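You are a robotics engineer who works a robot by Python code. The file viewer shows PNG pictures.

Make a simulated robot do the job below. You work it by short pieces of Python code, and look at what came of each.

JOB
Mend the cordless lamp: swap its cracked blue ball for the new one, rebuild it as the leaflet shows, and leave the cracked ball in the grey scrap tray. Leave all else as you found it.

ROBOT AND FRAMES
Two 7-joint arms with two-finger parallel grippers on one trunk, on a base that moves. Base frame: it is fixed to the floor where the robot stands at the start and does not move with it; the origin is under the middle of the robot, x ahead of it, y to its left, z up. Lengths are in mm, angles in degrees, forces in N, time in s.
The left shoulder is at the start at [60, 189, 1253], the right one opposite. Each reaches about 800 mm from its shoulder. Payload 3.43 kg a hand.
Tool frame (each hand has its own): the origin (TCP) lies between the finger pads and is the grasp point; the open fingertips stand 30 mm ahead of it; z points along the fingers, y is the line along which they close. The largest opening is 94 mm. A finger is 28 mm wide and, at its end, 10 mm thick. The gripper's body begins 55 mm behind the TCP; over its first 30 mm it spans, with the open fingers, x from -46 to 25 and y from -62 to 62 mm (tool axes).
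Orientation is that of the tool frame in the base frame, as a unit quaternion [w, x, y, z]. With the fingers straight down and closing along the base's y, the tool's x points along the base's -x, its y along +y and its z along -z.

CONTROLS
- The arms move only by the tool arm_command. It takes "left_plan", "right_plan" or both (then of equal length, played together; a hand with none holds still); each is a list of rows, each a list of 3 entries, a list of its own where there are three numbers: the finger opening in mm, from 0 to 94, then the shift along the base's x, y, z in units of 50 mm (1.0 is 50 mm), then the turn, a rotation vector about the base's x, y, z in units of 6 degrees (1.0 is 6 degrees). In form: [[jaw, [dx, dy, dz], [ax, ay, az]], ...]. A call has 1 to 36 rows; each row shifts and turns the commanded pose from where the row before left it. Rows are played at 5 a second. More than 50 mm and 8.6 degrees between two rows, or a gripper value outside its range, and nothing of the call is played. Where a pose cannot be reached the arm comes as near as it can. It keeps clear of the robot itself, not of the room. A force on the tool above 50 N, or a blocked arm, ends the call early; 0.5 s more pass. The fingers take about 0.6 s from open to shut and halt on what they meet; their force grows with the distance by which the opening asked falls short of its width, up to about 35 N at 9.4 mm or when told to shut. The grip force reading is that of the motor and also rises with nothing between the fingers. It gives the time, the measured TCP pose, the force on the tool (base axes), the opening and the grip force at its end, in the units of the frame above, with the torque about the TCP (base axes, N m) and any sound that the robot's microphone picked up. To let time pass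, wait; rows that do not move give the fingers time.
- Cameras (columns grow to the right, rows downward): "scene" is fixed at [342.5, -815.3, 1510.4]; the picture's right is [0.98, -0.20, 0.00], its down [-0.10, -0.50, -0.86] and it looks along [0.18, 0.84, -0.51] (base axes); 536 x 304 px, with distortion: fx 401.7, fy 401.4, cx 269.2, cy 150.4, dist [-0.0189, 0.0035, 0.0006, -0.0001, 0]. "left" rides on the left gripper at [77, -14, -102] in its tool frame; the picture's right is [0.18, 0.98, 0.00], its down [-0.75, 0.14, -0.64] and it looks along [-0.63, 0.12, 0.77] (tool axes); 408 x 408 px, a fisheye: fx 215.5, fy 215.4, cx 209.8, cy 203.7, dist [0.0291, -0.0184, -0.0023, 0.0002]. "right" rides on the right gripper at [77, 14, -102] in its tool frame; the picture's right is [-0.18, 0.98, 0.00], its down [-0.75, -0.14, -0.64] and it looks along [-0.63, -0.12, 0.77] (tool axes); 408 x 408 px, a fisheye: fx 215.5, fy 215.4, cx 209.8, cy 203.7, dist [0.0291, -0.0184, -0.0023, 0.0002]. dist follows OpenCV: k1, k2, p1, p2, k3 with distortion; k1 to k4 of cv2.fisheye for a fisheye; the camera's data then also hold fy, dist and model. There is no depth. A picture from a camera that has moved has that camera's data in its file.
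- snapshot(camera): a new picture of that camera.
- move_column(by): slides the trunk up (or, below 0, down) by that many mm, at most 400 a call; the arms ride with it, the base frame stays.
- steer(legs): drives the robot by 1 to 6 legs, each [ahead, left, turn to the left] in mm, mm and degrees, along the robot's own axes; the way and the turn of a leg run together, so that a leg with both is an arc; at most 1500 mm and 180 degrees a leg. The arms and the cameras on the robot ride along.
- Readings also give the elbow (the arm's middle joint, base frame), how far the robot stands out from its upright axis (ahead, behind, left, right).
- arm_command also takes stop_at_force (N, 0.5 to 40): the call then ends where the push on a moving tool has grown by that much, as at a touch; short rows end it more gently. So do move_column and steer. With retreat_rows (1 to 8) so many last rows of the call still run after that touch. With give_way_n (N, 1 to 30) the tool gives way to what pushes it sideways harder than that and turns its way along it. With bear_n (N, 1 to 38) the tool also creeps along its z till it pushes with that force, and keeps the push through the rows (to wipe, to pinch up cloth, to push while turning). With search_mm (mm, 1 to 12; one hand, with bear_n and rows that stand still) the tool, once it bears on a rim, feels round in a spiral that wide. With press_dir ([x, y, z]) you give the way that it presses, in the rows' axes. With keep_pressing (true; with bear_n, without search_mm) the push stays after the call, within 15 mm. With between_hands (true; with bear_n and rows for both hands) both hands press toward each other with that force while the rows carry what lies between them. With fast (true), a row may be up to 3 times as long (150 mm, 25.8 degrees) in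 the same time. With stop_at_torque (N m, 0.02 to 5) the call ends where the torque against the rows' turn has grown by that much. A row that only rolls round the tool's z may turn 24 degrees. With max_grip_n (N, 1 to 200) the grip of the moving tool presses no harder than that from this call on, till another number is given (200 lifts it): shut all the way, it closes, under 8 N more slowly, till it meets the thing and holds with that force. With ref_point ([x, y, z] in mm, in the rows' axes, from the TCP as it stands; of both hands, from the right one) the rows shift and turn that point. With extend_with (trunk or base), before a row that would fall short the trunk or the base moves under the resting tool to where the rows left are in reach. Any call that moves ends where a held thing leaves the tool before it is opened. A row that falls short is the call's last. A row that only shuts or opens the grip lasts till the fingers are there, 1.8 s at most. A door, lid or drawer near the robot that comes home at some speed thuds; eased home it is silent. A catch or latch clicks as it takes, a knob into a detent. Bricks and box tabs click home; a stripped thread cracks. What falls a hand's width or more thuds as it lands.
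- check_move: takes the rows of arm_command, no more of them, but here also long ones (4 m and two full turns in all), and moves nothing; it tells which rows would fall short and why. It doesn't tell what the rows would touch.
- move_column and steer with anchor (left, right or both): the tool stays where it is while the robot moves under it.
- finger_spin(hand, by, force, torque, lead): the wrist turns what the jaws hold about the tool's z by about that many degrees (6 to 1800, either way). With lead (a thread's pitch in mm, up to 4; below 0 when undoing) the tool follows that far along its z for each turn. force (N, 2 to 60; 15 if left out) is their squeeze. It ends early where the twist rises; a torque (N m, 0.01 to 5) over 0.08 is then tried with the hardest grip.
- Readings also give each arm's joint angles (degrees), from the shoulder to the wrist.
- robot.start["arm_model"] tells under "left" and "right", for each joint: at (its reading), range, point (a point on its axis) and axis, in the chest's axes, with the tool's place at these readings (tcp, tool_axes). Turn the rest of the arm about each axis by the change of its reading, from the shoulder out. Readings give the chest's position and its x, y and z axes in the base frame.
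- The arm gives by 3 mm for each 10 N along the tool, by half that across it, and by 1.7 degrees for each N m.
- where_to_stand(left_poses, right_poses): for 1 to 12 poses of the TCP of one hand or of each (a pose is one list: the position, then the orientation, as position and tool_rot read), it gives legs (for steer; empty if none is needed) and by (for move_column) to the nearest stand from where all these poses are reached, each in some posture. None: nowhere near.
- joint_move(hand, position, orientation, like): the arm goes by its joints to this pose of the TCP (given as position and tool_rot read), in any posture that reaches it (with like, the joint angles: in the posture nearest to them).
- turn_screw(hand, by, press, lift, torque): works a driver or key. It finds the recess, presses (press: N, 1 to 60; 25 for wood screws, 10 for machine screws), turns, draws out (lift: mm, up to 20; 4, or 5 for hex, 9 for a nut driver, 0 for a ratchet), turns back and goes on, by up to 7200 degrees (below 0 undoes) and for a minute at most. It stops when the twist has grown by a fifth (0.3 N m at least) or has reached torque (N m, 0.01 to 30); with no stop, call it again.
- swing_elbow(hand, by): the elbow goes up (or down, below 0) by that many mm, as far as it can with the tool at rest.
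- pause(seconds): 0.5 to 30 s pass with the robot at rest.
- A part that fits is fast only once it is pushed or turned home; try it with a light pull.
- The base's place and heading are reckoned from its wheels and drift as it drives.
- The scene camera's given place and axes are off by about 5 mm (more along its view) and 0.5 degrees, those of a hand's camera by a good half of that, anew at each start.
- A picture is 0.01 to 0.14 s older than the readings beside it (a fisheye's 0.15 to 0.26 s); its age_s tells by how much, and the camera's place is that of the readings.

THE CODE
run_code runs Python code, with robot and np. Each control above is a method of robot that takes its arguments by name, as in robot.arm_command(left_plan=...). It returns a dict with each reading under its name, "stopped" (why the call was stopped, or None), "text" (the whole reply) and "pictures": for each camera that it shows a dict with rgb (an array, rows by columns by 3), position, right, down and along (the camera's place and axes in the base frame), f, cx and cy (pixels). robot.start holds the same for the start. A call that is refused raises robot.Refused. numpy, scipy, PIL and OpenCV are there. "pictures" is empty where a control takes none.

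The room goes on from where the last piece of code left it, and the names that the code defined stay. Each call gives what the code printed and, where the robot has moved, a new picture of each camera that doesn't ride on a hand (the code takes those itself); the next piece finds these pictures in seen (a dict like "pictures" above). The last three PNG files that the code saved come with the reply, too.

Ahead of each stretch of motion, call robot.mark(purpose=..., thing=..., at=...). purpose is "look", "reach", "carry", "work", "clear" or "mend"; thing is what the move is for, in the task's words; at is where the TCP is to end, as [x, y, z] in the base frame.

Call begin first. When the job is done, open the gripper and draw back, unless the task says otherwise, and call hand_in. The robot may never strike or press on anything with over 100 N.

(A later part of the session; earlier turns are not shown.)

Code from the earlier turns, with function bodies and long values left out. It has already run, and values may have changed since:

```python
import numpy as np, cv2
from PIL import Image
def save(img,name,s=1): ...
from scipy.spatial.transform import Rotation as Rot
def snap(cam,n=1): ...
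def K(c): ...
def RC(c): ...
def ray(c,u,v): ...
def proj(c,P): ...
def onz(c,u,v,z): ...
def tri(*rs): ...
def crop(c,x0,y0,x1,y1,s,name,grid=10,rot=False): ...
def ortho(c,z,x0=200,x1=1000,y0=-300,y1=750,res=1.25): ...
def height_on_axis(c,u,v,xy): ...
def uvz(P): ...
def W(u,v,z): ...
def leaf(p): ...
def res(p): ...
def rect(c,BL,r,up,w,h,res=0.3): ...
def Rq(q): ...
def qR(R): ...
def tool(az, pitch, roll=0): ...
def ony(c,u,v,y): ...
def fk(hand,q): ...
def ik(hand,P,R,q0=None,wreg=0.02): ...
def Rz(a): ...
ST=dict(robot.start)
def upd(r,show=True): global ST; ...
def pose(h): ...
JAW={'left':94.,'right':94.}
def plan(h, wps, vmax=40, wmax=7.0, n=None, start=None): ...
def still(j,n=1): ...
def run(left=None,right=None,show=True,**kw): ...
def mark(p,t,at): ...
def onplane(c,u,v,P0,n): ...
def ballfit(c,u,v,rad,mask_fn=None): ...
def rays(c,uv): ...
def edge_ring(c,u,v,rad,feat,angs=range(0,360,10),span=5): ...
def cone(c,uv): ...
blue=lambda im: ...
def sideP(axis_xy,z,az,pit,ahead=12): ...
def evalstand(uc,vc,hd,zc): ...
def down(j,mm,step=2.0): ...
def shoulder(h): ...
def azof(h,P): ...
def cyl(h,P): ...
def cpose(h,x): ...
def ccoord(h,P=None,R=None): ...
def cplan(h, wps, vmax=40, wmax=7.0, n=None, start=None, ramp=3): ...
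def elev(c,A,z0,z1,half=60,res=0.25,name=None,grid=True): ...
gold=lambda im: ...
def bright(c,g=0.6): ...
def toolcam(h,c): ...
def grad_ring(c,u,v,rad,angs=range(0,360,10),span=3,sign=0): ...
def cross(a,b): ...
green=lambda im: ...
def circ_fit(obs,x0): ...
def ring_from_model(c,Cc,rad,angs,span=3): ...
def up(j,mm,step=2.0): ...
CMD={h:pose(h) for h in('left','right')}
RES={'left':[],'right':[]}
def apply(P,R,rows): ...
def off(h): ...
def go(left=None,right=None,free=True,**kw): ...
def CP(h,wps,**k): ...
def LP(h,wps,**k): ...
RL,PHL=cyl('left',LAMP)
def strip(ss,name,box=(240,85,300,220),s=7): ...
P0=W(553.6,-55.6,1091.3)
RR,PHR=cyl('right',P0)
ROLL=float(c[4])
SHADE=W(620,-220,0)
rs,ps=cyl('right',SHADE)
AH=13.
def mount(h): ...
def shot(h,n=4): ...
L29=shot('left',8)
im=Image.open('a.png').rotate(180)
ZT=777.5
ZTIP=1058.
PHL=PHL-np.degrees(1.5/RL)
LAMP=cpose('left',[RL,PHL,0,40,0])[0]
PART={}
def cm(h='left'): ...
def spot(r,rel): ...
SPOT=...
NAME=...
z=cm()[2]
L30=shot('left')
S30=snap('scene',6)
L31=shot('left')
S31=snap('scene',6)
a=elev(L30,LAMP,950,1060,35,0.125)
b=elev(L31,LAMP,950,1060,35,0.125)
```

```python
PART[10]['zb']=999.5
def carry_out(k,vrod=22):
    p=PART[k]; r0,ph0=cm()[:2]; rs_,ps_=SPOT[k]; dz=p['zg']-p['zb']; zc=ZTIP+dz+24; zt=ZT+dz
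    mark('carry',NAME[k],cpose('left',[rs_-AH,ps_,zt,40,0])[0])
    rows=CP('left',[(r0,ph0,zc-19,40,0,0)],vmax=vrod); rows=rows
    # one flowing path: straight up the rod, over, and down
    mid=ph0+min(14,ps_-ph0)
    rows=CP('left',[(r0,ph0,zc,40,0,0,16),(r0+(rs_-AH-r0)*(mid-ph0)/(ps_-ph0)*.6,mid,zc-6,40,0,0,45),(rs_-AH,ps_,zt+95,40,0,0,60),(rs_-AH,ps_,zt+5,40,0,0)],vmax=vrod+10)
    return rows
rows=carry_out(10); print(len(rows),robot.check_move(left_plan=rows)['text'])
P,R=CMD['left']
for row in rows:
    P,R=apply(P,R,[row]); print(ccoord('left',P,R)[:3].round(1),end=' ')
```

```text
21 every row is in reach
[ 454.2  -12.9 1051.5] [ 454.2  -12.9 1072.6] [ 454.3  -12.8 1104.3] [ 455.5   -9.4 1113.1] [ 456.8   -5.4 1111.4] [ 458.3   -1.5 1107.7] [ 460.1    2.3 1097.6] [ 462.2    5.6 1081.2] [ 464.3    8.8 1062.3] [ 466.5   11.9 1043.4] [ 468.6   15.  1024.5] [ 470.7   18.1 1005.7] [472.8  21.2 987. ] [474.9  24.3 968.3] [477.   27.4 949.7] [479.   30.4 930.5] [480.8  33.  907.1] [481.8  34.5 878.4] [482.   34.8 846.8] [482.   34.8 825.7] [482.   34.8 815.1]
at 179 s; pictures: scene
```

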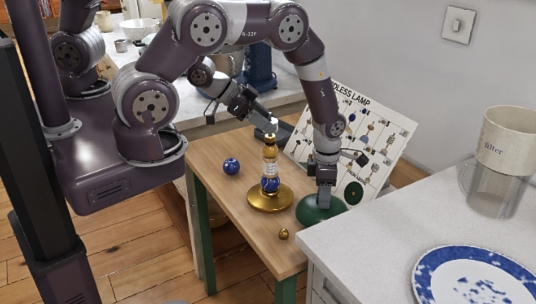

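```python
def CP(h,wps,vmax=40,wmax=7.0,acc=13.,n=None,vend=0.):
    # wps: (r,phi,z,pitch,roll,jaw,blend,speed of the stretch that leads to it)
    P0_,R0_=CMD[h]; x0=np.append(ccoord(h,P0_,R0_),JAW[h]); X=[x0]; Bs=[0]; Vs=[]
    for w in wps:
        w=list(w)+[None]*(8-len(w)); X.append(np.array([X[-1][i] if w[i] is None else w[i] for i in range(6)],float)); Bs.append(w[6] or 0); Vs.append(w[7] or vmax)
    N=len(X); Ln=[max(np.linalg.norm(cpose(h,X[i+1])[0]-cpose(h,X[i])[0]),1e-6) for i in range(N-1)]
    at=lambda i,t:X[i]+(X[i+1]-X[i])*t; D=[];VL=[]
    for i in range(N-1):
        t0=min(Bs[i]/Ln[i],.5 if (i<N-2 and Bs[i+1]>0) else .95); t1=1-(min(Bs[i+1]/Ln[i],.5 if Bs[i]>0 else .95) if i<N-2 else 0)
        for t in np.linspace(t0,t1,80): D.append(at(i,t));VL.append(Vs[i])
        if i<N-2 and Bs[i+1]>0:
            a,m,b=at(i,t1),X[i+1],at(i+1,min(Bs[i+1]/Ln[i+1],.5 if (i+1<N-2 and Bs[i+2]>0) else .95))
            for t in np.linspace(0,1,30): D.append((1-t)**2*a+2*t*(1-t)*m+t*t*b);VL.append(min(Vs[i]+(Vs[i+1]-Vs[i])*t,8+Bs[i+1]*.9))
    PR=[cpose(h,x) for x in D]; D=np.array(D); v=np.array(VL,float)
    ds=np.array([max(np.linalg.norm(b[0]-a[0]),np.degrees(Rot.from_matrix(b[1]@a[1].T).magnitude())*vmax/wmax,1e-9) for a,b in zip(PR,PR[1:])])
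    v[0]=0;v[-1]=vend
    for i in range(1,len(v)): v[i]=min(v[i],np.sqrt(v[i-1]**2+2*acc*ds[i-1]))
    for i in range(len(v)-2,-1,-1): v[i]=min(v[i],np.sqrt(v[i+1]**2+2*acc*ds[i]))
    s=np.concatenate([[0],np.cumsum(2*ds/(v[1:]+v[:-1]+1e-9))]); T=s[-1]
    if n is None: n=max(int(np.ceil(T)),1)
    res=Rot.from_matrix(R0_@PR[0][1].T).as_rotvec(); rows=[]; prev=(P0_,R0_)
    for x in np.arange(1,n+1)/n*T:
        c=np.array([np.interp(x,s,D[:,i]) for i in range(6)]); P,R=cpose(h,c); R=Rot.from_rotvec(res*(1-x/T)).as_matrix()@R
        rows.append([float(np.clip(c[5],0,94)),[float(a) for a in (P-prev[0])/50],[float(a) for a in np.degrees(Rot.from_matrix(R@prev[1].T).as_rotvec())/6]]); prev=(P,R)
    return rows
def show(rows,h='left'):
    P,R=CMD[h]; out=[]
    for row in rows: P,R=apply(P,R,[row]); c=ccoord(h,P,R); out.append(f'({c[0]:.0f},{c[1]:.1f},{c[2]:.0f})')
    print(len(rows),' '.join(out))
def carry_out(k,vrod=20):
    p=PART[k]; r0,ph0=cm()[:2]; rs_,ps_=SPOT[k]; dz=p['zg']-p['zb']; zc=ZTIP+dz+26; zt=ZT+dz
    mark('carry',NAME[k],cpose('left',[rs_-AH,ps_,zt,40,0])[0])
    mid=ph0+min(13,(ps_-ph0)*.999); f=(mid-ph0)/(ps_-ph0); rm=r0+(rs_-AH-r0)*(f*.6 if rs_-AH>r0 else f)
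    w=[(r0,ph0,zc,40,0,0,16,vrod)]
    if ps_-ph0>20: w+=[(rm,mid,zc-6,40,0,0,45)]
    else: w+=[(rs_-AH,ps_,zc-6,40,0,0,40)]
    w+=[(rs_-AH,ps_,zt+100,40,0,0,50),(rs_-AH,ps_,zt+5,40,0,0)]
    return CP('left',w,vmax=42)
rows=carry_out(10,11); show(rows)
r=go(left=rows)
L32=shot('left'); SP=lambda k: cpose('left',[SPOT[k][0],SPOT[k][1],0,40,0])[0]
elev(L32,SP(10),760,840,50,0.1,'a.png'); crop(L32,0,0,408,408,2,'b.png',20)
```

```text
22 (454,-12.9,1047) (454,-12.9,1058) (454,-12.9,1069) (454,-12.9,1079) (454,-12.9,1090) (454,-12.9,1101) (455,-11.8,1115) (456,-8.7,1115) (457,-4.2,1112) (460,0.8,1102) (462,5.2,1081) (465,9.3,1057) (468,13.5,1034) (470,17.6,1010) (473,21.7,986) (476,25.7,963) (479,29.8,939) (481,33.2,910) (482,34.7,872) (482,34.8,840) (482,34.8,821) (482,34.8,815)
t185.0 left cmd uvz [608.5 324.  815.1] cyl [482.   34.8 815.1  40.    0. ] read-cmd [-1.9  0.1  1. ] ang [-0.   0.1 -0.4] F [-0.2, -0.6, -1.2] T [0.01, 0.04, 0.01] w 42.7 g 20.8 q [7.4, 66.1, 43.0, 70.2, -0.7, -49.3, 0.0] trunk 1237.7
at 185 s; pictures: scene, a.png, b.png
```

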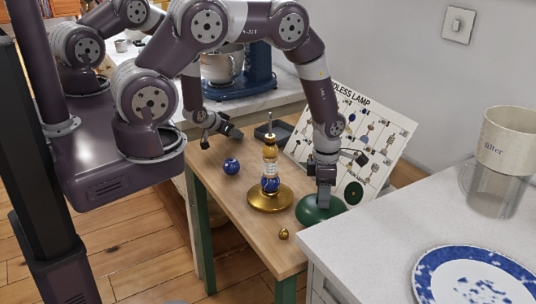

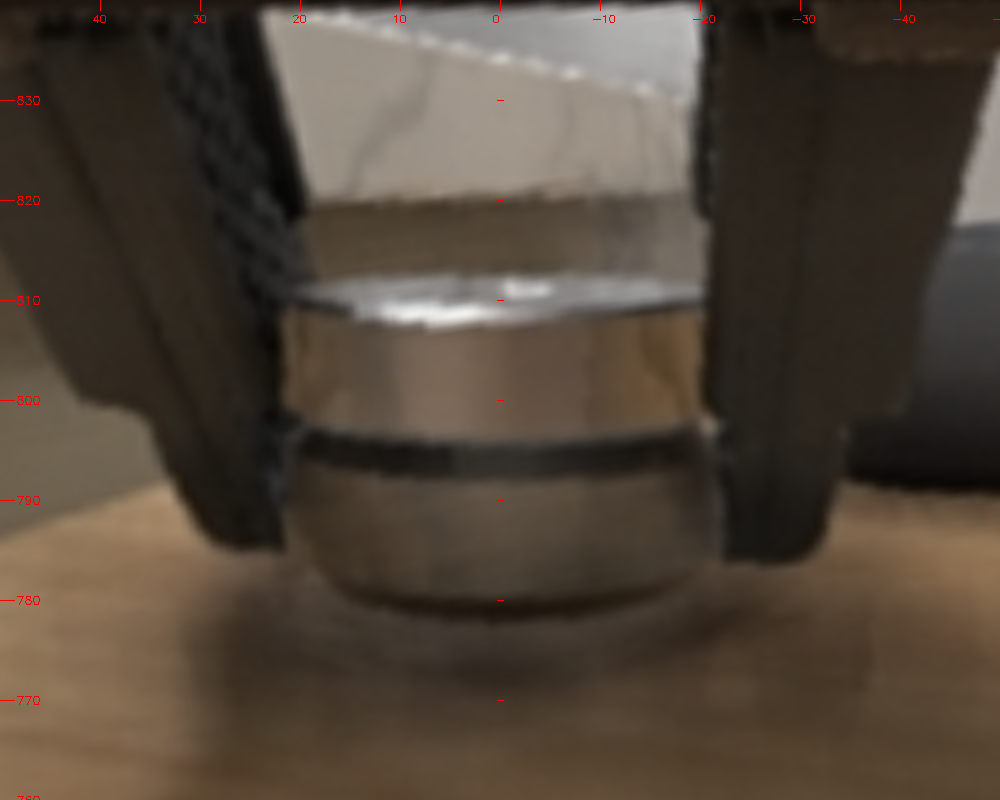

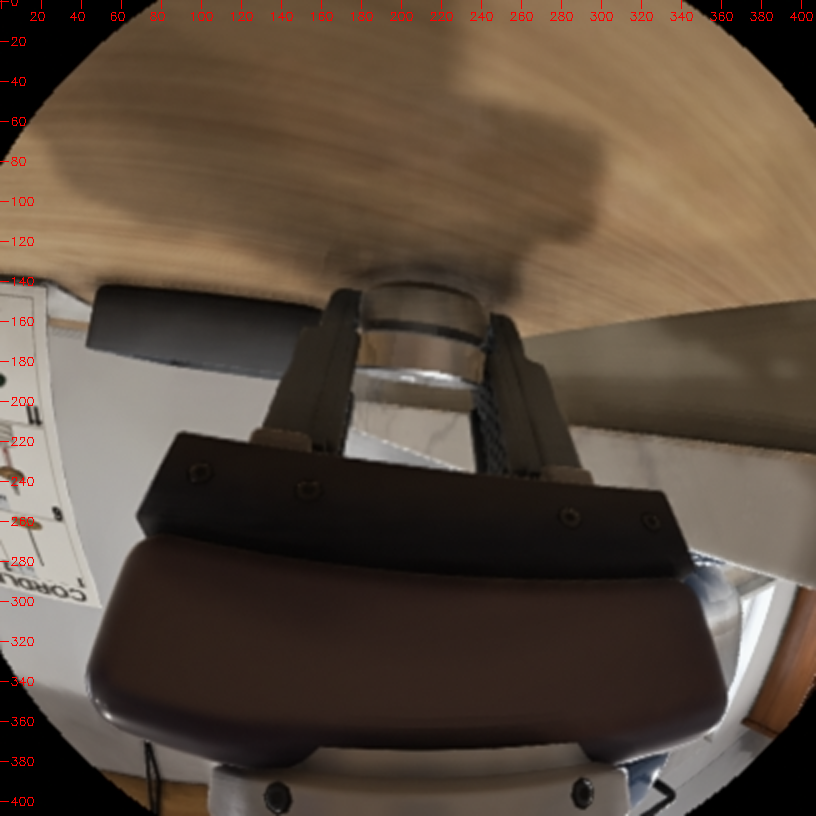

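```python
def put_down(k,maxmm=11):
    p=PART[k]; r=go(left=down(0,maxmm,1.6),stop_at_force=2.5)
    if not r['stopped']: print('NO TOUCH'); return False
    p['table']=CMD['left']; p['held']=shot('left',3)
    mark('clear',NAME[k],CMD['left'][0]+[0,0,60])
    go(left=still(p['w']+14,2),free=False); p['free']=shot('left',4); return True
def held_view(c,half=35,lo=-48,hi=22,res=0.125):
    P,R=c['cmd']; d=R[:,2].copy(); d[2]=0; d/=np.linalg.norm(d); return elev(c,P+AH*d,P[2]+lo,P[2]+hi,half,res)
def views(cs,name='a.png',**k): Image.fromarray(np.hstack([held_view(c,**k)[:int(70/k.get('res',.125))-1] for c in cs])).save(name)
ok=put_down(10)
if ok: views([PART[10]['rod'],PART[10]['held'],PART[10]['free']])
```

```text
t186.8 left cmd uvz [608.5 324.  809.6] cyl [482.   34.8 809.6  40.    0. ] read-cmd [-1.6  0.6  1. ] ang [ 0.   0.1 -0.3] F [0.1, 1.1, -0.3] T [-0.01, 0.03, -0.04] w 42.7 g 20.3 q [7.2, 67.2, 42.7, 69.3, -0.5, -49.2, 0.0] trunk 1237.7
  STOP stopped in row 6 (left hand): the force on the tool changed by as much as was asked; the commanded pose now lies on the row's line, as far along as the tool got {'stopped in row 6 (left hand)': "the force on the tool changed by as much as was asked; the commanded pose now lies on the row's line, as far along as the tool got"}
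t187.6 left cmd uvz [608.5 324.  809.6] cyl [482.   34.8 809.6  40.    0. ] read-cmd [-1.6 -0.7 -0.1] ang [-0.   0.1 -0.4] F [-0.08, 0.02, 0.27] T [0.02, 0.02, 0.01] w 56.4 g 0.1 q [7.1, 67.1, 42.8, 69.4, -0.4, -49.3, -0.1] trunk 1237.7
at 188 s; pictures: scene, a.png
```

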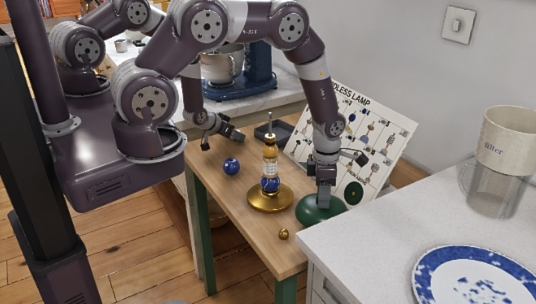

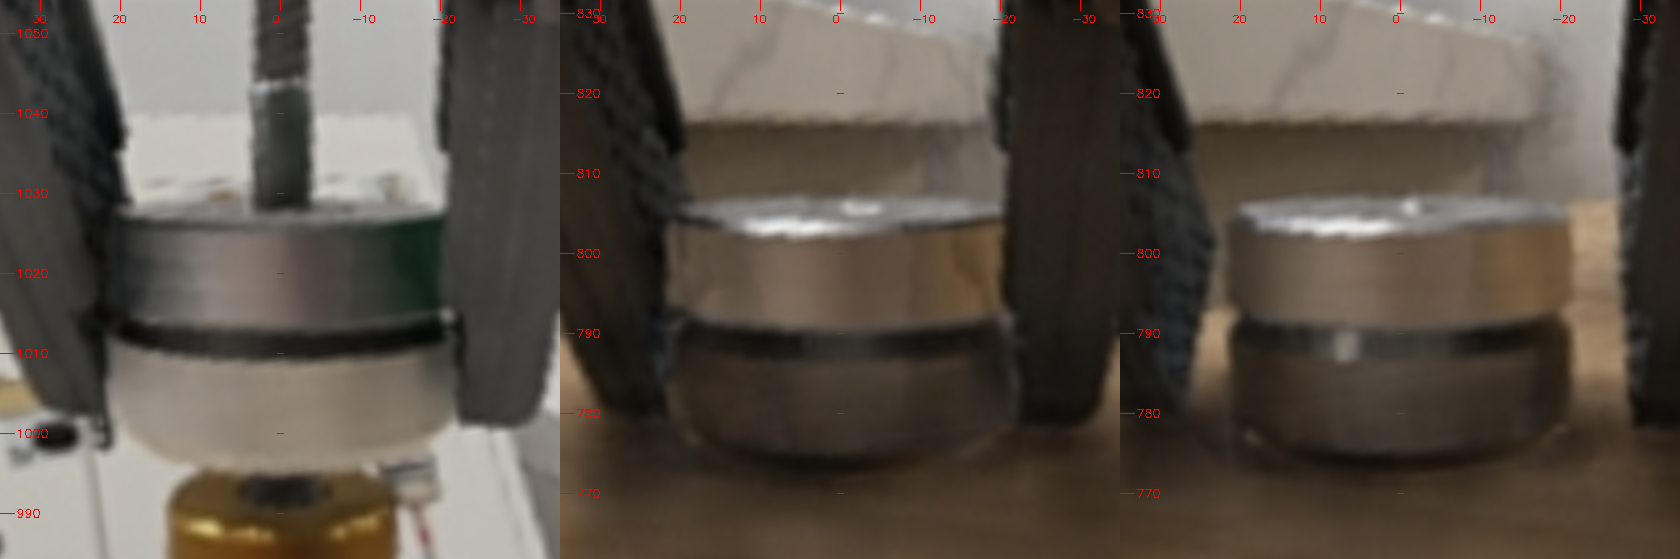

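```python
def approach(k,zg,w,dph=0.):
    r0,ph0,z0=cm()[:3]; j=min(w+16,80)
    mark('reach',NAME[k],cpose('left',[RL-AH,PHL,zg,40,0])[0])
    zs=max(zg+25,885)
    wp=[(r0,ph0,z0+max(72,0),40,0,JAW['left'],30),(RL-72,PHL+ (0 if ph0-PHL>14 else 0),zs,40,0,j,26),(RL-AH,PHL,zg,40,0,j,0,22)]
    return CP('left',wp,vmax=42)
rows=approach(9,1010.5,29); show(rows); print(robot.check_move(left_plan=rows)['text'])
```

```text
17 (482,34.8,816) (482,34.8,834) (482,34.6,864) (477,32.2,889) (470,28.1,903) (462,23.6,918) (453,19.0,933) (445,14.3,948) (436,9.5,963) (427,4.7,979) (418,-0.2,995) (409,-5.2,1011) (401,-9.8,1025) (412,-12.8,1028) (432,-12.9,1020) (449,-12.9,1013) (454,-12.9,1010)
every row is in reach
at 188 s; pictures: scene
```

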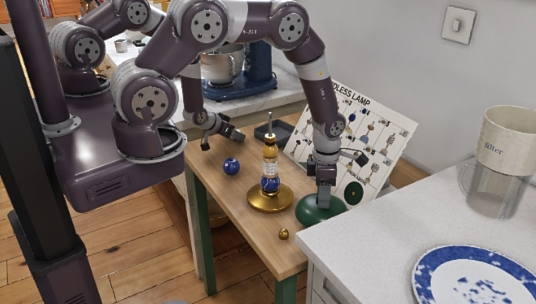

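```python
go(left=rows)
L33=shot('left'); views([L33],half=40,lo=-60,hi=22,res=0.1)
Image.fromarray(held_view(L33,40,-70,25,0.1)).save('a.png')
```

```text
t191.9 left cmd uvz [ 541.5  -49.3 1010.5] cyl [ 454.2  -12.9 1010.5   40.     0. ] read-cmd [-2.8 -0.8  1.2] ang [ 0.   0.1 -0.2] F [-0.1, -0.3, -0.2] T [0.0, 0.0, 0.02] w 45.2 g 0.1 q [-41.0, 25.8, 45.1, 103.0, 0.2, -44.0, -0.1] trunk 1246.9
at 192 s; pictures: scene, a.png
```

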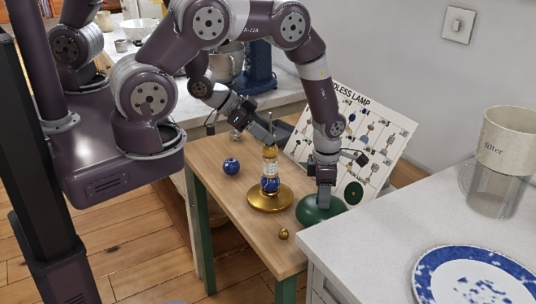

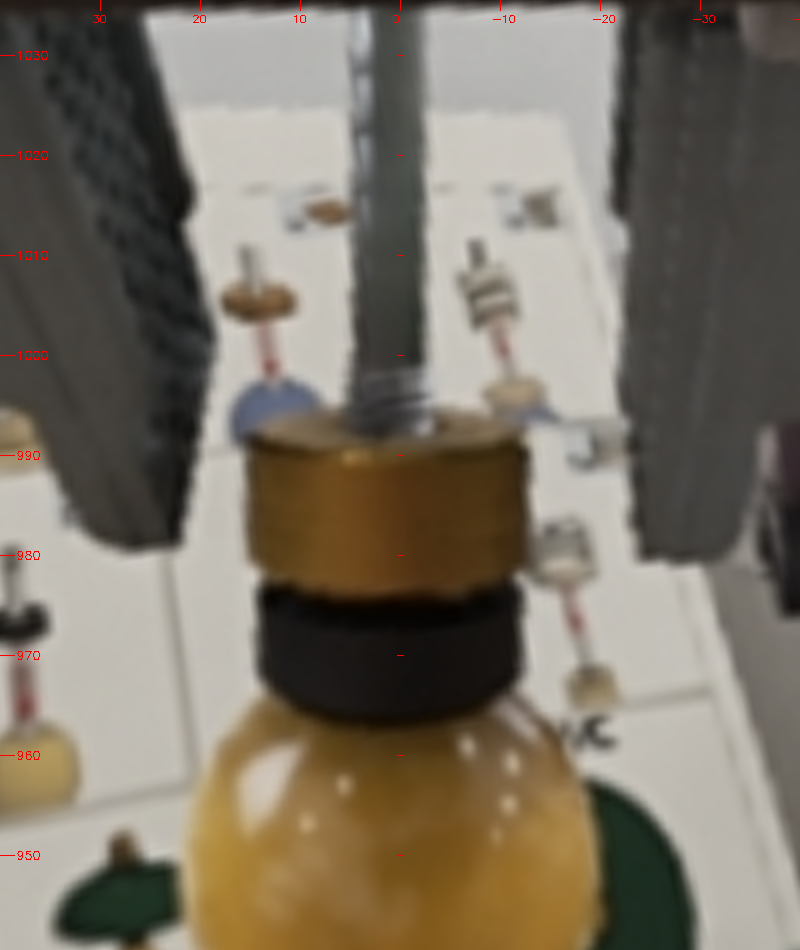

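```python
L33=shot('left',10)
crop(bright(L33,.75),185,135,235,200,16,'a.png',0,rot=True)
crop(bright(L31,.75),185,115,235,165,16,'b.png',0,rot=True)
crop(bright(L33,.9),165,150,255,205,12,'c.png',0,rot=True)
```

```text
at 192 s; pictures: a.png, b.png, c.png
```

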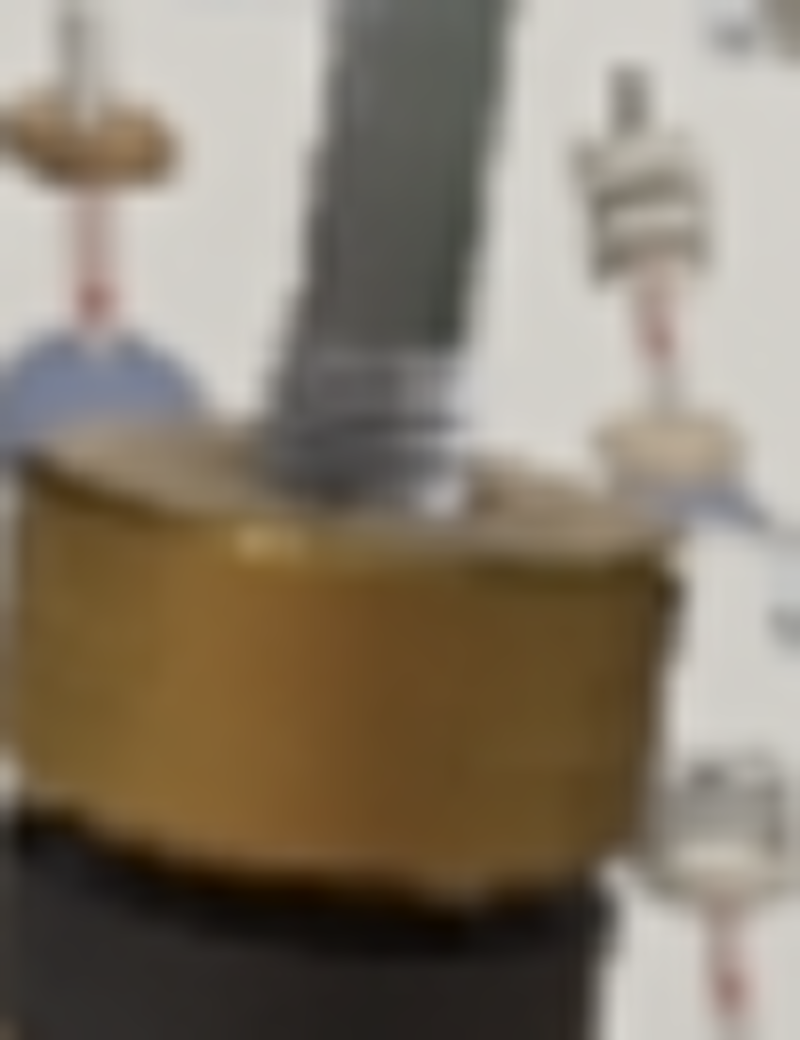

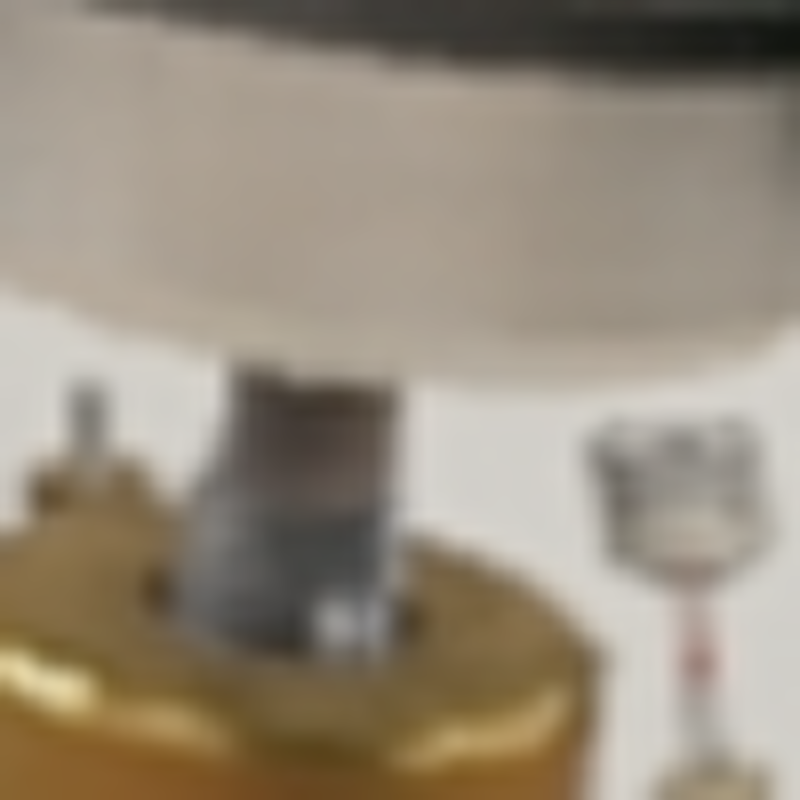

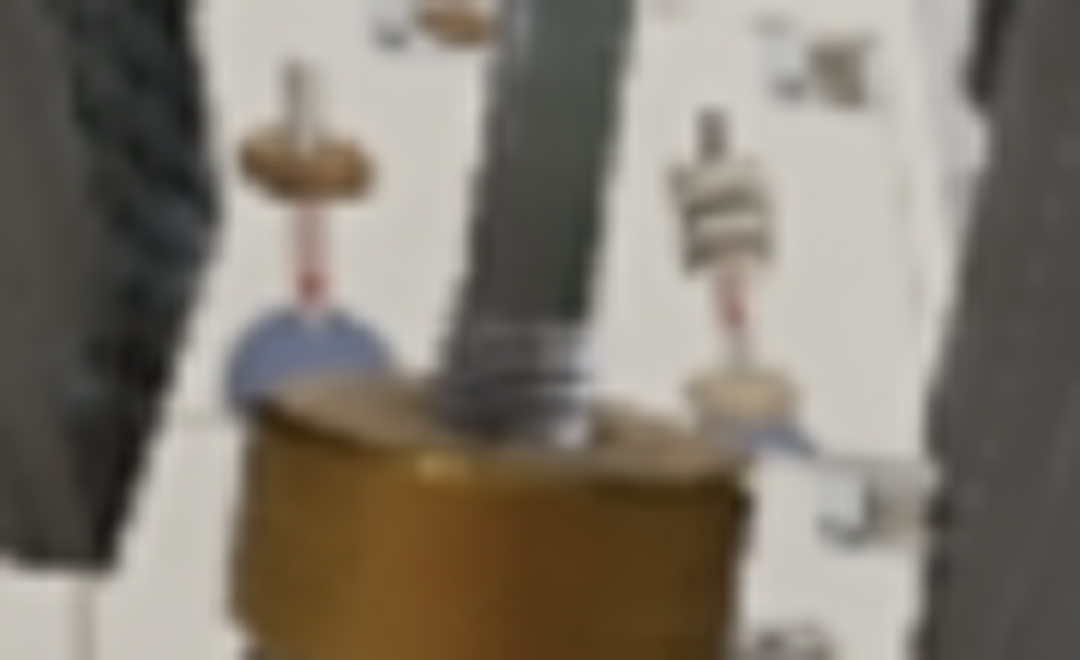

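```python
def grip(k,zb,dy=0.,dz=0.,dr=0.,force=18):
    c=cm(); j=JAW['left']
    rows=CP('left',[(c[0]+dr,c[1]+np.degrees(dy/RL),c[2]+dz,40,0,j-6)],n=1) if (dy or dz or dr) else []
    go(left=rows+still(0,3),free=False,max_grip_n=force)
    PART.setdefault(k,{}).update(zg=cm()[2],zb=zb,w=ST['left_grip_width'],rod=shot('left'),cyl=cm())
grip(9,977.3,dy=1.0)
mark('carry',NAME[9],cpose('left',[SPOT[9][0]-AH,SPOT[9][1],811,40,0])[0])
r=go(left=up(0,9,1.5)+still(0,2),stop_at_force=8,free=False)
L34=shot('left'); views([PART[9]['rod'],L34])
```

```text
t193.3 left cmd uvz [ 542.   -48.4 1010.5] cyl [ 454.2  -12.8 1010.5   40.    -0. ] read-cmd [-2.4 -1.6  0.4] ang [ 0.1  0.  -0.1] F [1.04, 0.15, 0.15] T [-0.01, -0.06, 0.04] w 28.8 g 17.2 q [-40.8, 25.8, 45.1, 103.0, 0.2, -44.0, -0.2] trunk 1246.9
t194.7 left cmd uvz [ 542.   -48.4 1009.9] cyl [ 454.2  -12.8 1009.9   40.    -0. ] read-cmd [-2.6 -1.6  1.1] ang [ 0.1  0.1 -0.1] F [0.4, -1.5, -0.2] T [-0.06, 0.01, 0.06] w 28.8 g 16.8 q [-40.7, 25.8, 45.1, 103.0, 0.1, -43.9, 0.0] trunk 1247.0
  STOP stopped in row 4 (left hand): the force on the tool changed by as much as was asked; the commanded pose now lies on the row's line, as far along as the tool got {'stopped in row 4 (left hand)': "the force on the tool changed by as much as was asked; the commanded pose now lies on the row's line, as far along as the tool got"}
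at 195 s; pictures: scene, a.png
```

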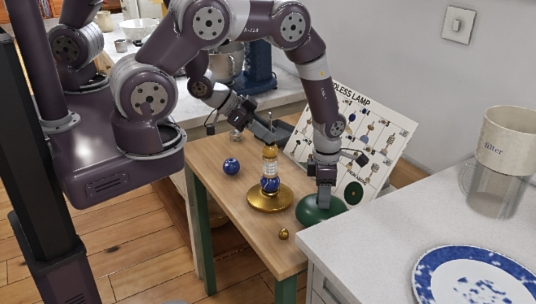

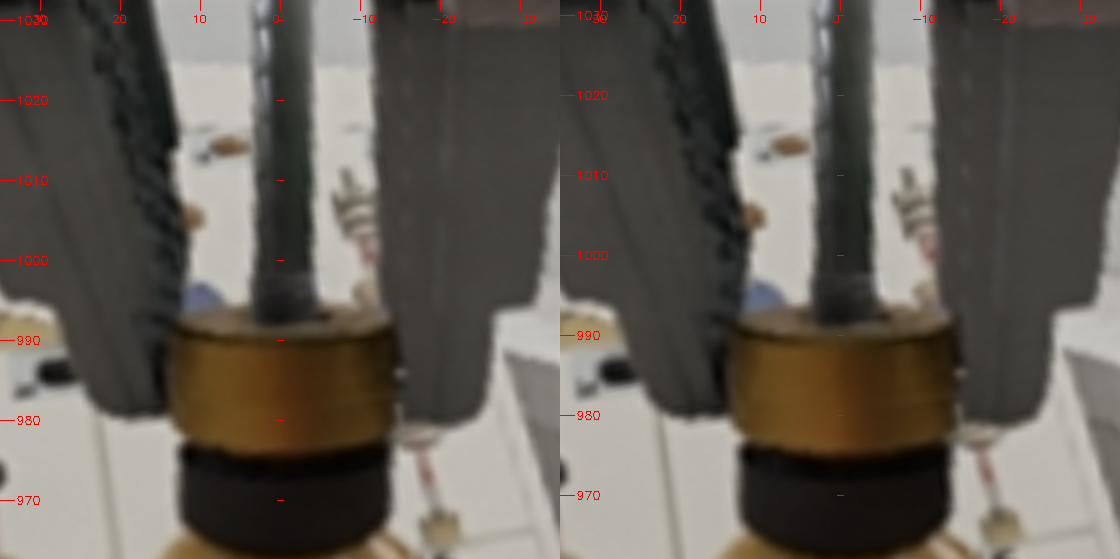

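```python
mark('carry','green shade',SHADE+[0,0,851])
go(left=still(50,2),free=False)
rl=CP('left',[(RL-32,PHL,985,40,0,74,20),(RL-30,PHL,835.5,40,0,75)],vmax=34)
rr=CP('right',[(rs,ps,857,90,ROLL,0)],n=len(rl))
go(left=rl,right=rr)
r=go(right=down(0,14,1.75),stop_at_force=3.5)
R35=shot('right',3); L35=shot('left',3)
crop(R35,100,40,320,240,3,'a.png',20); crop(L35,60,20,360,260,3,'b.png',20)
```

```text
t195.4 left cmd uvz [ 542.   -48.4 1009.9] cyl [ 454.2  -12.8 1009.9   40.    -0. ] read-cmd [-1.9  0.3 -0.1] ang [-0.   0.2 -0.2] F [0.13, -0.5, 0.04] T [0.02, 0.02, -0.02] w 49.5 g 0.1 q [-40.6, 25.7, 45.1, 103.0, -0.1, -43.8, 0.0] trunk 1246.9
t198.1 left cmd uvz [526.8 -40.7 835.5] cyl [437.2 -12.9 835.5  40.   -0. ] read-cmd [-1.2 -1.   1.7] ang [0.1 0.  0.1] F [0.2, -0.3, 0.1] T [0.0, 0.0, -0.03] w 74.9 g 0.1 q [-41.1, 59.1, 50.4, 77.3, 0.4, -57.1, 0.0] trunk 1246.9
t198.1 right cmd uvz [ 620. -220.  857.] cyl [ 403.1   13.4  857.    90.  -150.7] read-cmd [0.1 0.2 1.1] ang [-0.2 -0.4 -0. ] F [0.1, 0.0, -1.0] T [0.0, -0.01, 0.01] w 36.5 g 27.8 q [14.2, 50.5, 40.8, 70.1, -0.7, 18.1, -149.7] trunk 1246.9
t200.3 right cmd uvz [ 620.  -220.   847.4] cyl [ 403.1   13.4  847.4   90.  -150.7] read-cmd [-0.4  0.6  0.2] ang [-0.2 -0.4 -0. ] F [0.2, 0.3, -2.0] T [0.04, 0.03, 0.02] w 36.5 g 27.2 q [14.3, 52.5, 40.7, 68.7, -0.7, 17.7, -149.8] trunk 1246.9
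  STOP stopped in row 8 (right hand): the force on the tool changed by as much as was asked; the commanded pose now lies on the row's line, as far along as the tool got {'stopped in row 8 (right hand)': "the force on the tool changed by as much as was asked; the commanded pose now lies on the row's line, as far along as the tool got"}
at 200 s; pictures: scene, a.png, b.png
```

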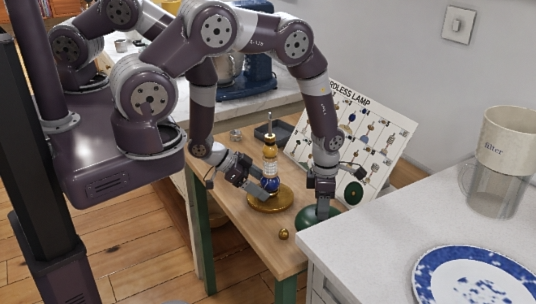

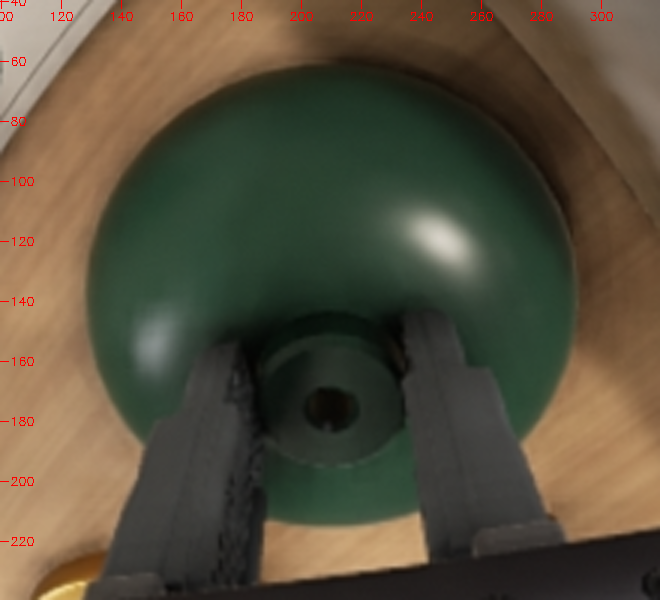

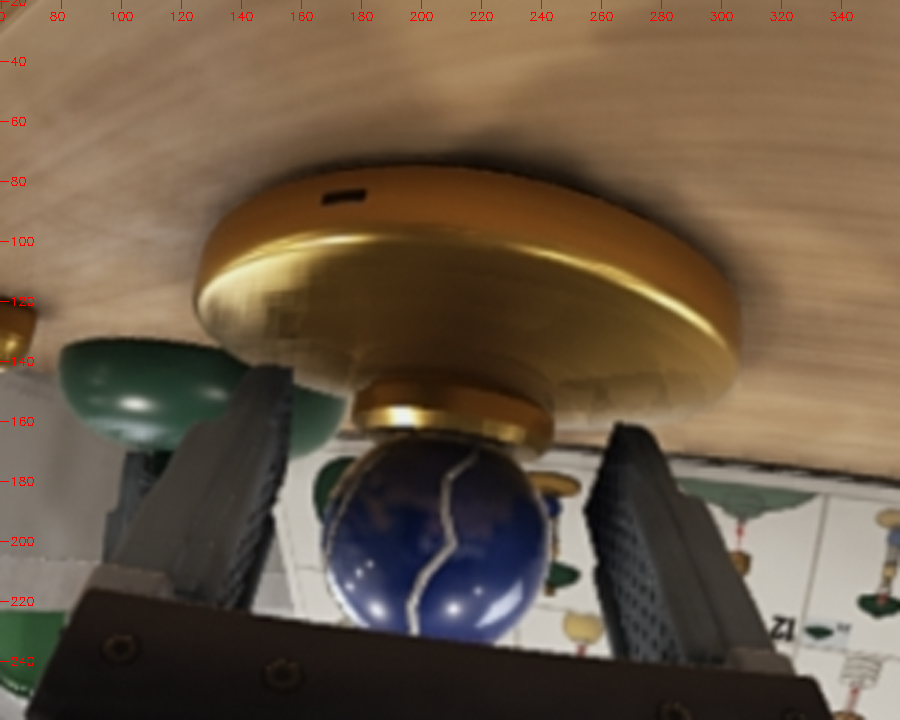

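```python
SHT=CMD['right']
mark('clear','green shade',SHT[0]+[0,0,50])
go(right=still(52,2),free=False); R36=shot('right',4)
mark('work',"lamp's foot",cpose('left',[RL-30,PHL,831,40,0])[0])
LFOOT=CMD['left']
go(left=still(75,5),bear_n=15,press_dir=[0,0,-1],keep_pressing=True)
mark('reach',NAME[9],[P0[0],P0[1],1011])
rows=CP('right',[(rs,ps,905,90,ROLL,52,20),(rs,ps+2,1105,90,-75,50,60),(RR,PHR,1105,90,-25,46,20),(RR,PHR,1045,90,-10,46)],vmax=42,wmax=8.2)
show(rows,'right'); print(robot.check_move(right_plan=rows)['text'])
go(right=rows)
R37=shot('right',4); crop(bright(R37,.8),140,100,280,240,7,'a.png',10)
print(proj(R37,[[P0[0],P0[1],z] for z in (992.5,1058)]))
```

```text
t201.0 right cmd uvz [ 620.  -220.   847.4] cyl [ 403.1   13.4  847.4   90.  -150.7] read-cmd [-1.4 -0.2 -0.3] ang [-0.  -0.2 -0. ] F [0.0, 0.3, -0.29] T [0.02, -0.01, 0.03] w 51.6 g 0.0 q [14.3, 52.5, 40.7, 68.7, -0.6, 17.7, -149.9] trunk 1246.9
t202.2 left cmd uvz [526.8 -40.7 830.7] cyl [437.2 -12.9 830.7  40.   -0. ] read-cmd [-2.  -0.9  1.3] ang [ 0.4 -1.   0.1] F [-1.47, -0.1, 9.65] T [0.26, -0.19, 0.05] w 75.0 g 0.3 q [-41.3, 60.9, 50.2, 75.7, 1.1, -57.8, -0.6] trunk 1246.8
  STOP None {'left_still pressing with': 15}
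21 (403,13.4,854) (403,13.4,872) (403,13.4,898) (403,13.5,919) (403,13.6,935) (403,13.9,955) (403,14.1,977) (403,14.3,999) (403,14.5,1020) (403,14.7,1042) (403,15.2,1063) (401,16.4,1082) (397,18.8,1097) (389,23.5,1105) (379,29.4,1105) (370,34.8,1105) (364,38.4,1102) (362,39.4,1086) (362,39.4,1064) (362,39.4,1050) (362,39.4,1045)
every row is in reach
t207.3 right cmd uvz [ 553.6  -55.6 1045. ] cyl [ 362.5   39.4 1045.    90.   -10. ] read-cmd [-3.4 -0.4  1.1] ang [-0.1  0.2  0.1] F [-0.2, -0.5, -0.7] T [0.03, -0.01, 0.01] w 46.7 g 0.0 q [-12.0, 15.7, 38.6, 94.6, 0.0, 31.5, -9.7] trunk 1246.7
  STOP None {'left_still pressing with': 15}
[[210.51491747 154.5687171 ]
 [210.74618133 209.01007072]]
at 207 s; pictures: scene, a.png
```

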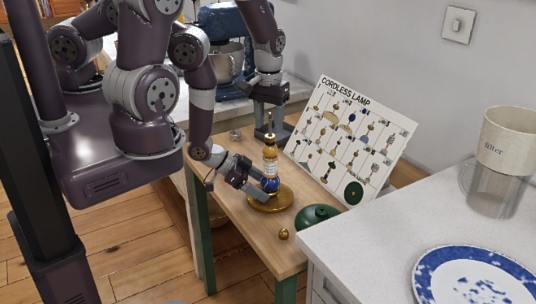

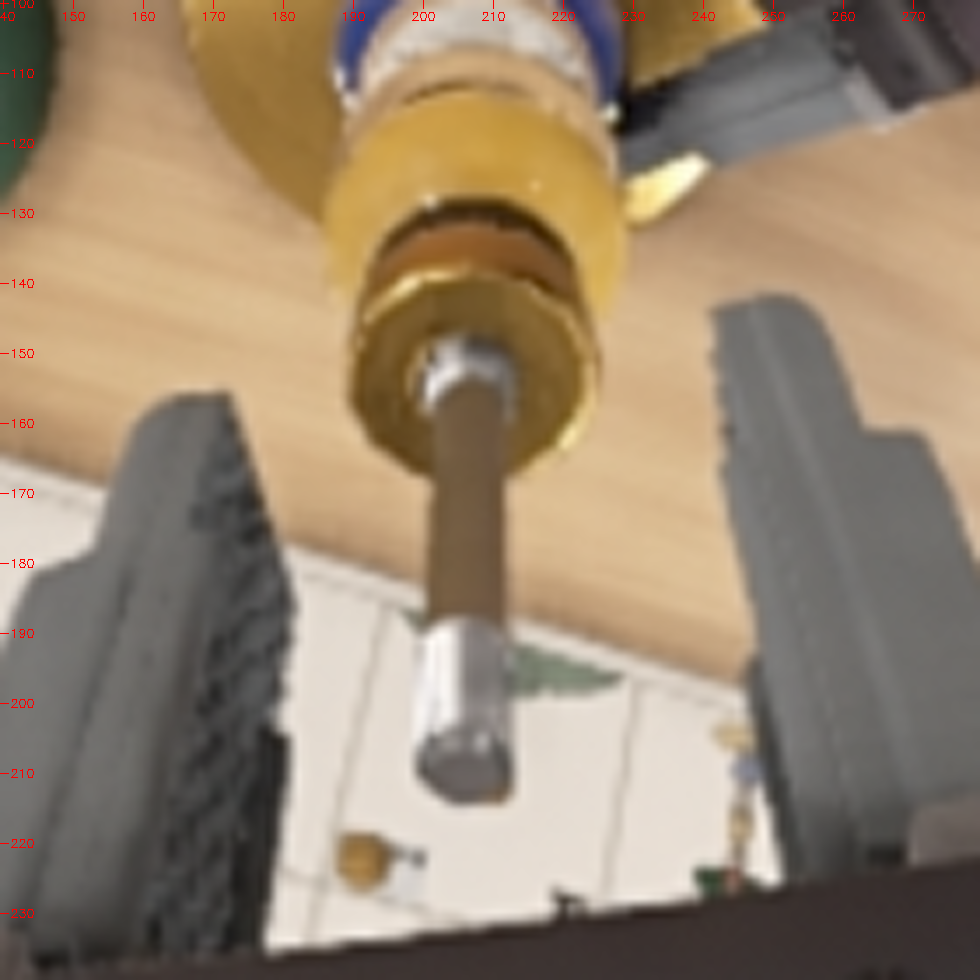

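```python
P,R=CMD['right']; T=P+R@[0.3,-2.6,0]; r9,p9=cyl('right',T)
go(right=CP('right',[(r9,p9,1030,90,-4,44,10),(r9,p9,1011,90,0,42)],vmax=16))
R38=shot('right',4); crop(bright(R38,.8),150,120,270,240,8,'a.png',10)
P,R=CMD['right']; print(proj(R38,[[P[0],P[1],z] for z in (992.5,977.5)]))
```

```text
t208.7 right cmd uvz [ 554.7  -58.  1011. ] cyl [ 362.6   39.  1011.    90.    -0. ] read-cmd [-0.8 -0.8  0. ] ang [-0.2  0.5  0.2] F [0.2, 0.0, 0.0] T [-0.01, 0.03, 0.03] w 42.0 g 0.0 q [-11.3, 20.5, 40.6, 92.2, 0.4, 27.3, -0.5] trunk 1246.7
  STOP None {'left_still pressing with': 15}
[[210.61763817 177.70590755]
 [210.5684193  166.43323284]]
at 209 s; pictures: scene, a.png
```

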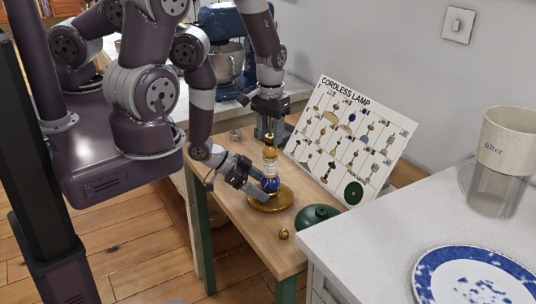

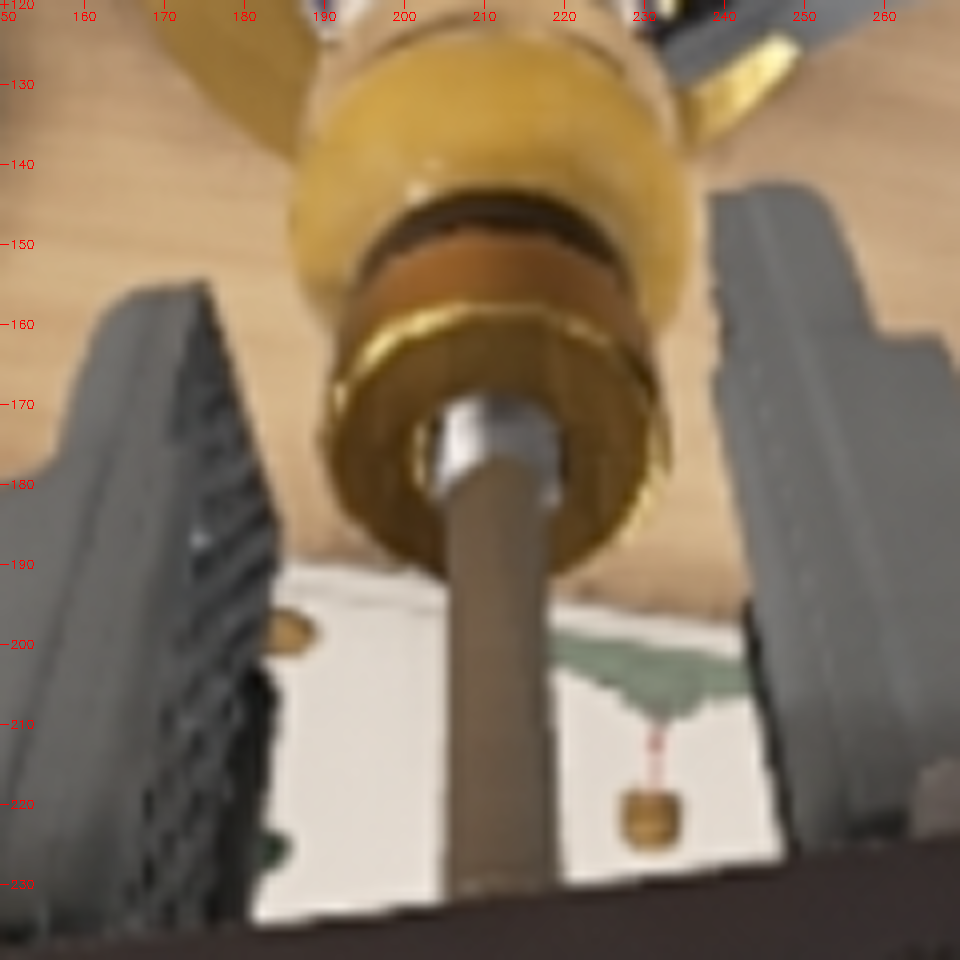

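```python
mark('work',NAME[9],CMD['right'][0]+[0,0,7])
S38=snap('scene',6)
r=robot.finger_spin(hand='right',by=-1080,force=25,torque=0.6,lead=-1.5)
upd(r)
R39=snap('right',4); S39=snap('scene',6); L39=shot('left',2)
strip((bright(R38,.8),bright(R39,.8)),'a.png',(170,120,250,230),7); strip((S38,S39),'b.png',(255,110,285,160),14); crop(L39,60,20,360,260,2,'c.png',20)
```

```text
t 281.4 stopped None | base [123.1, 18.9, 27.8] chest [124.3, 19.9, 1246.7]
  left [513.3, 117.1, 831.9] uvz [524.9 -40.8 831.9] F [-1.3, -0.8, 14.5] T [0.2, -0.24, 0.02] w 75.0 g 0.8 q [-41.3, 61.0, 50.2, 75.6, 1.0, -57.8, -0.5]
  right [543.2, 110.2, 1017.1] uvz [ 551.4  -56.3 1017.1] F [0.6, -0.2, -0.2] T [0.0, 0.0, 0.02] w 44.5 g 0.0 q [-11.8, 22.0, 35.5, 96.2, -0.2, 26.6, -149.3]
  extra {'left_mean force': [-1.55, -0.27, 15.03], 'left_still pressing with': 15, 'right_mean force': [0.39, -0.28, -0.61], 'fingers rolled': -1050.0, 'strokes': 7}
at 281 s; pictures: scene, a.png, b.png, c.png
```

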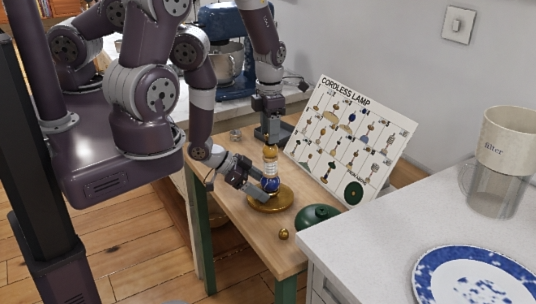

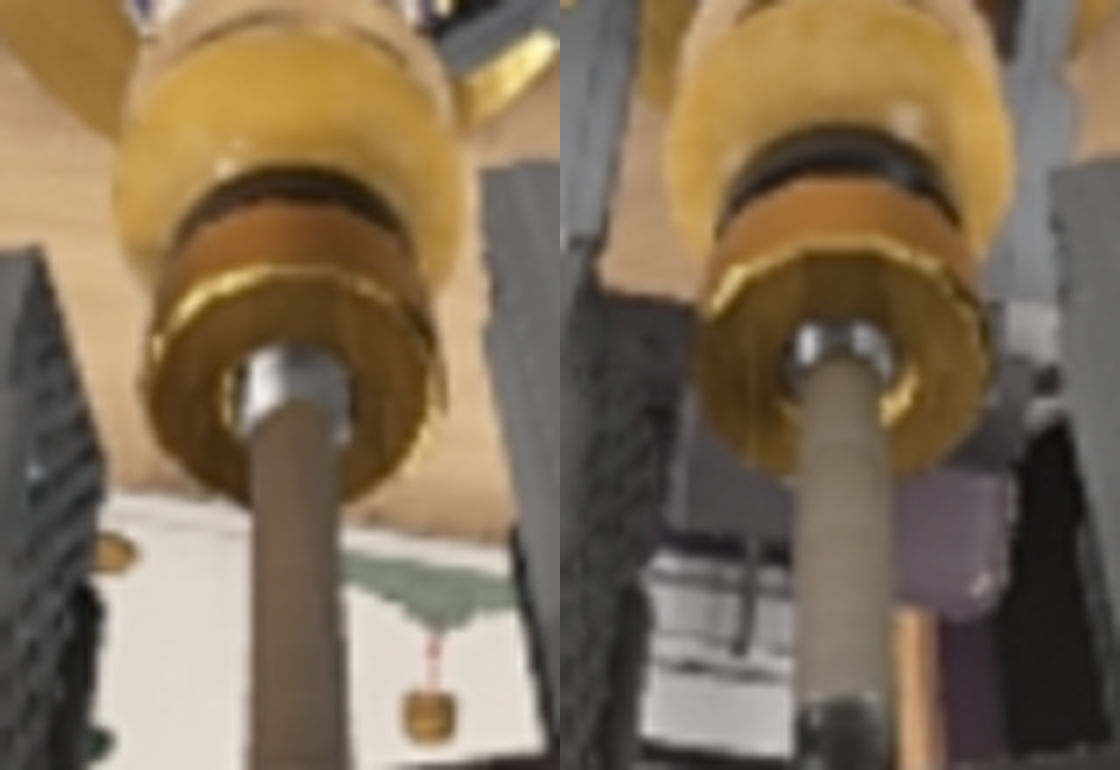

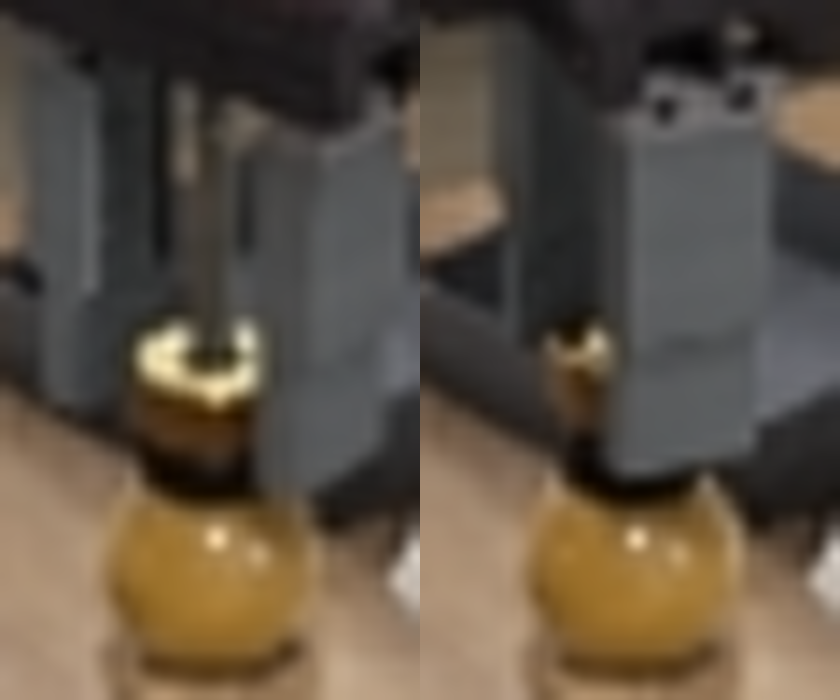

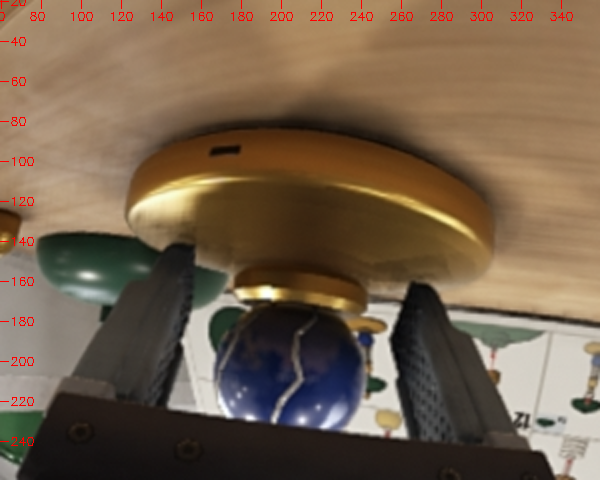

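```python
r=robot.finger_spin(hand='right',by=-1080,force=25,torque=0.6,lead=-1.25)
upd(r)
R40=snap('right',4); S40=snap('scene',6)
strip((bright(R39,.8),bright(R40,.8)),'a.png',(170,120,250,230),7); strip((S38,S39,S40),'b.png',(255,110,285,160),14)
```

```text
t 321.4 stopped it has come off its thread and is still held | base [123.1, 18.9, 27.8] chest [124.4, 19.9, 1246.7]
  left [513.4, 117.2, 831.9] uvz [525.  -40.8 831.9] F [-1.6, -0.6, 15.0] T [0.22, -0.28, -0.01] w 75.1 g 0.5 q [-41.3, 61.0, 50.2, 75.6, 1.0, -57.8, -0.5]
  right [544.7, 111.2, 1024.2] uvz [ 553.1  -55.8 1024.2] F [0.7, 0.1, -0.9] T [0.0, -0.04, 0.0] w 28.1 g 20.7 q [-11.7, 21.2, 34.5, 97.8, -0.3, 26.1, -149.9]
  extra {'left_still pressing with': 15, 'fingers rolled': -540.0, 'strokes': 4}
at 321 s; pictures: scene, a.png, b.png
```

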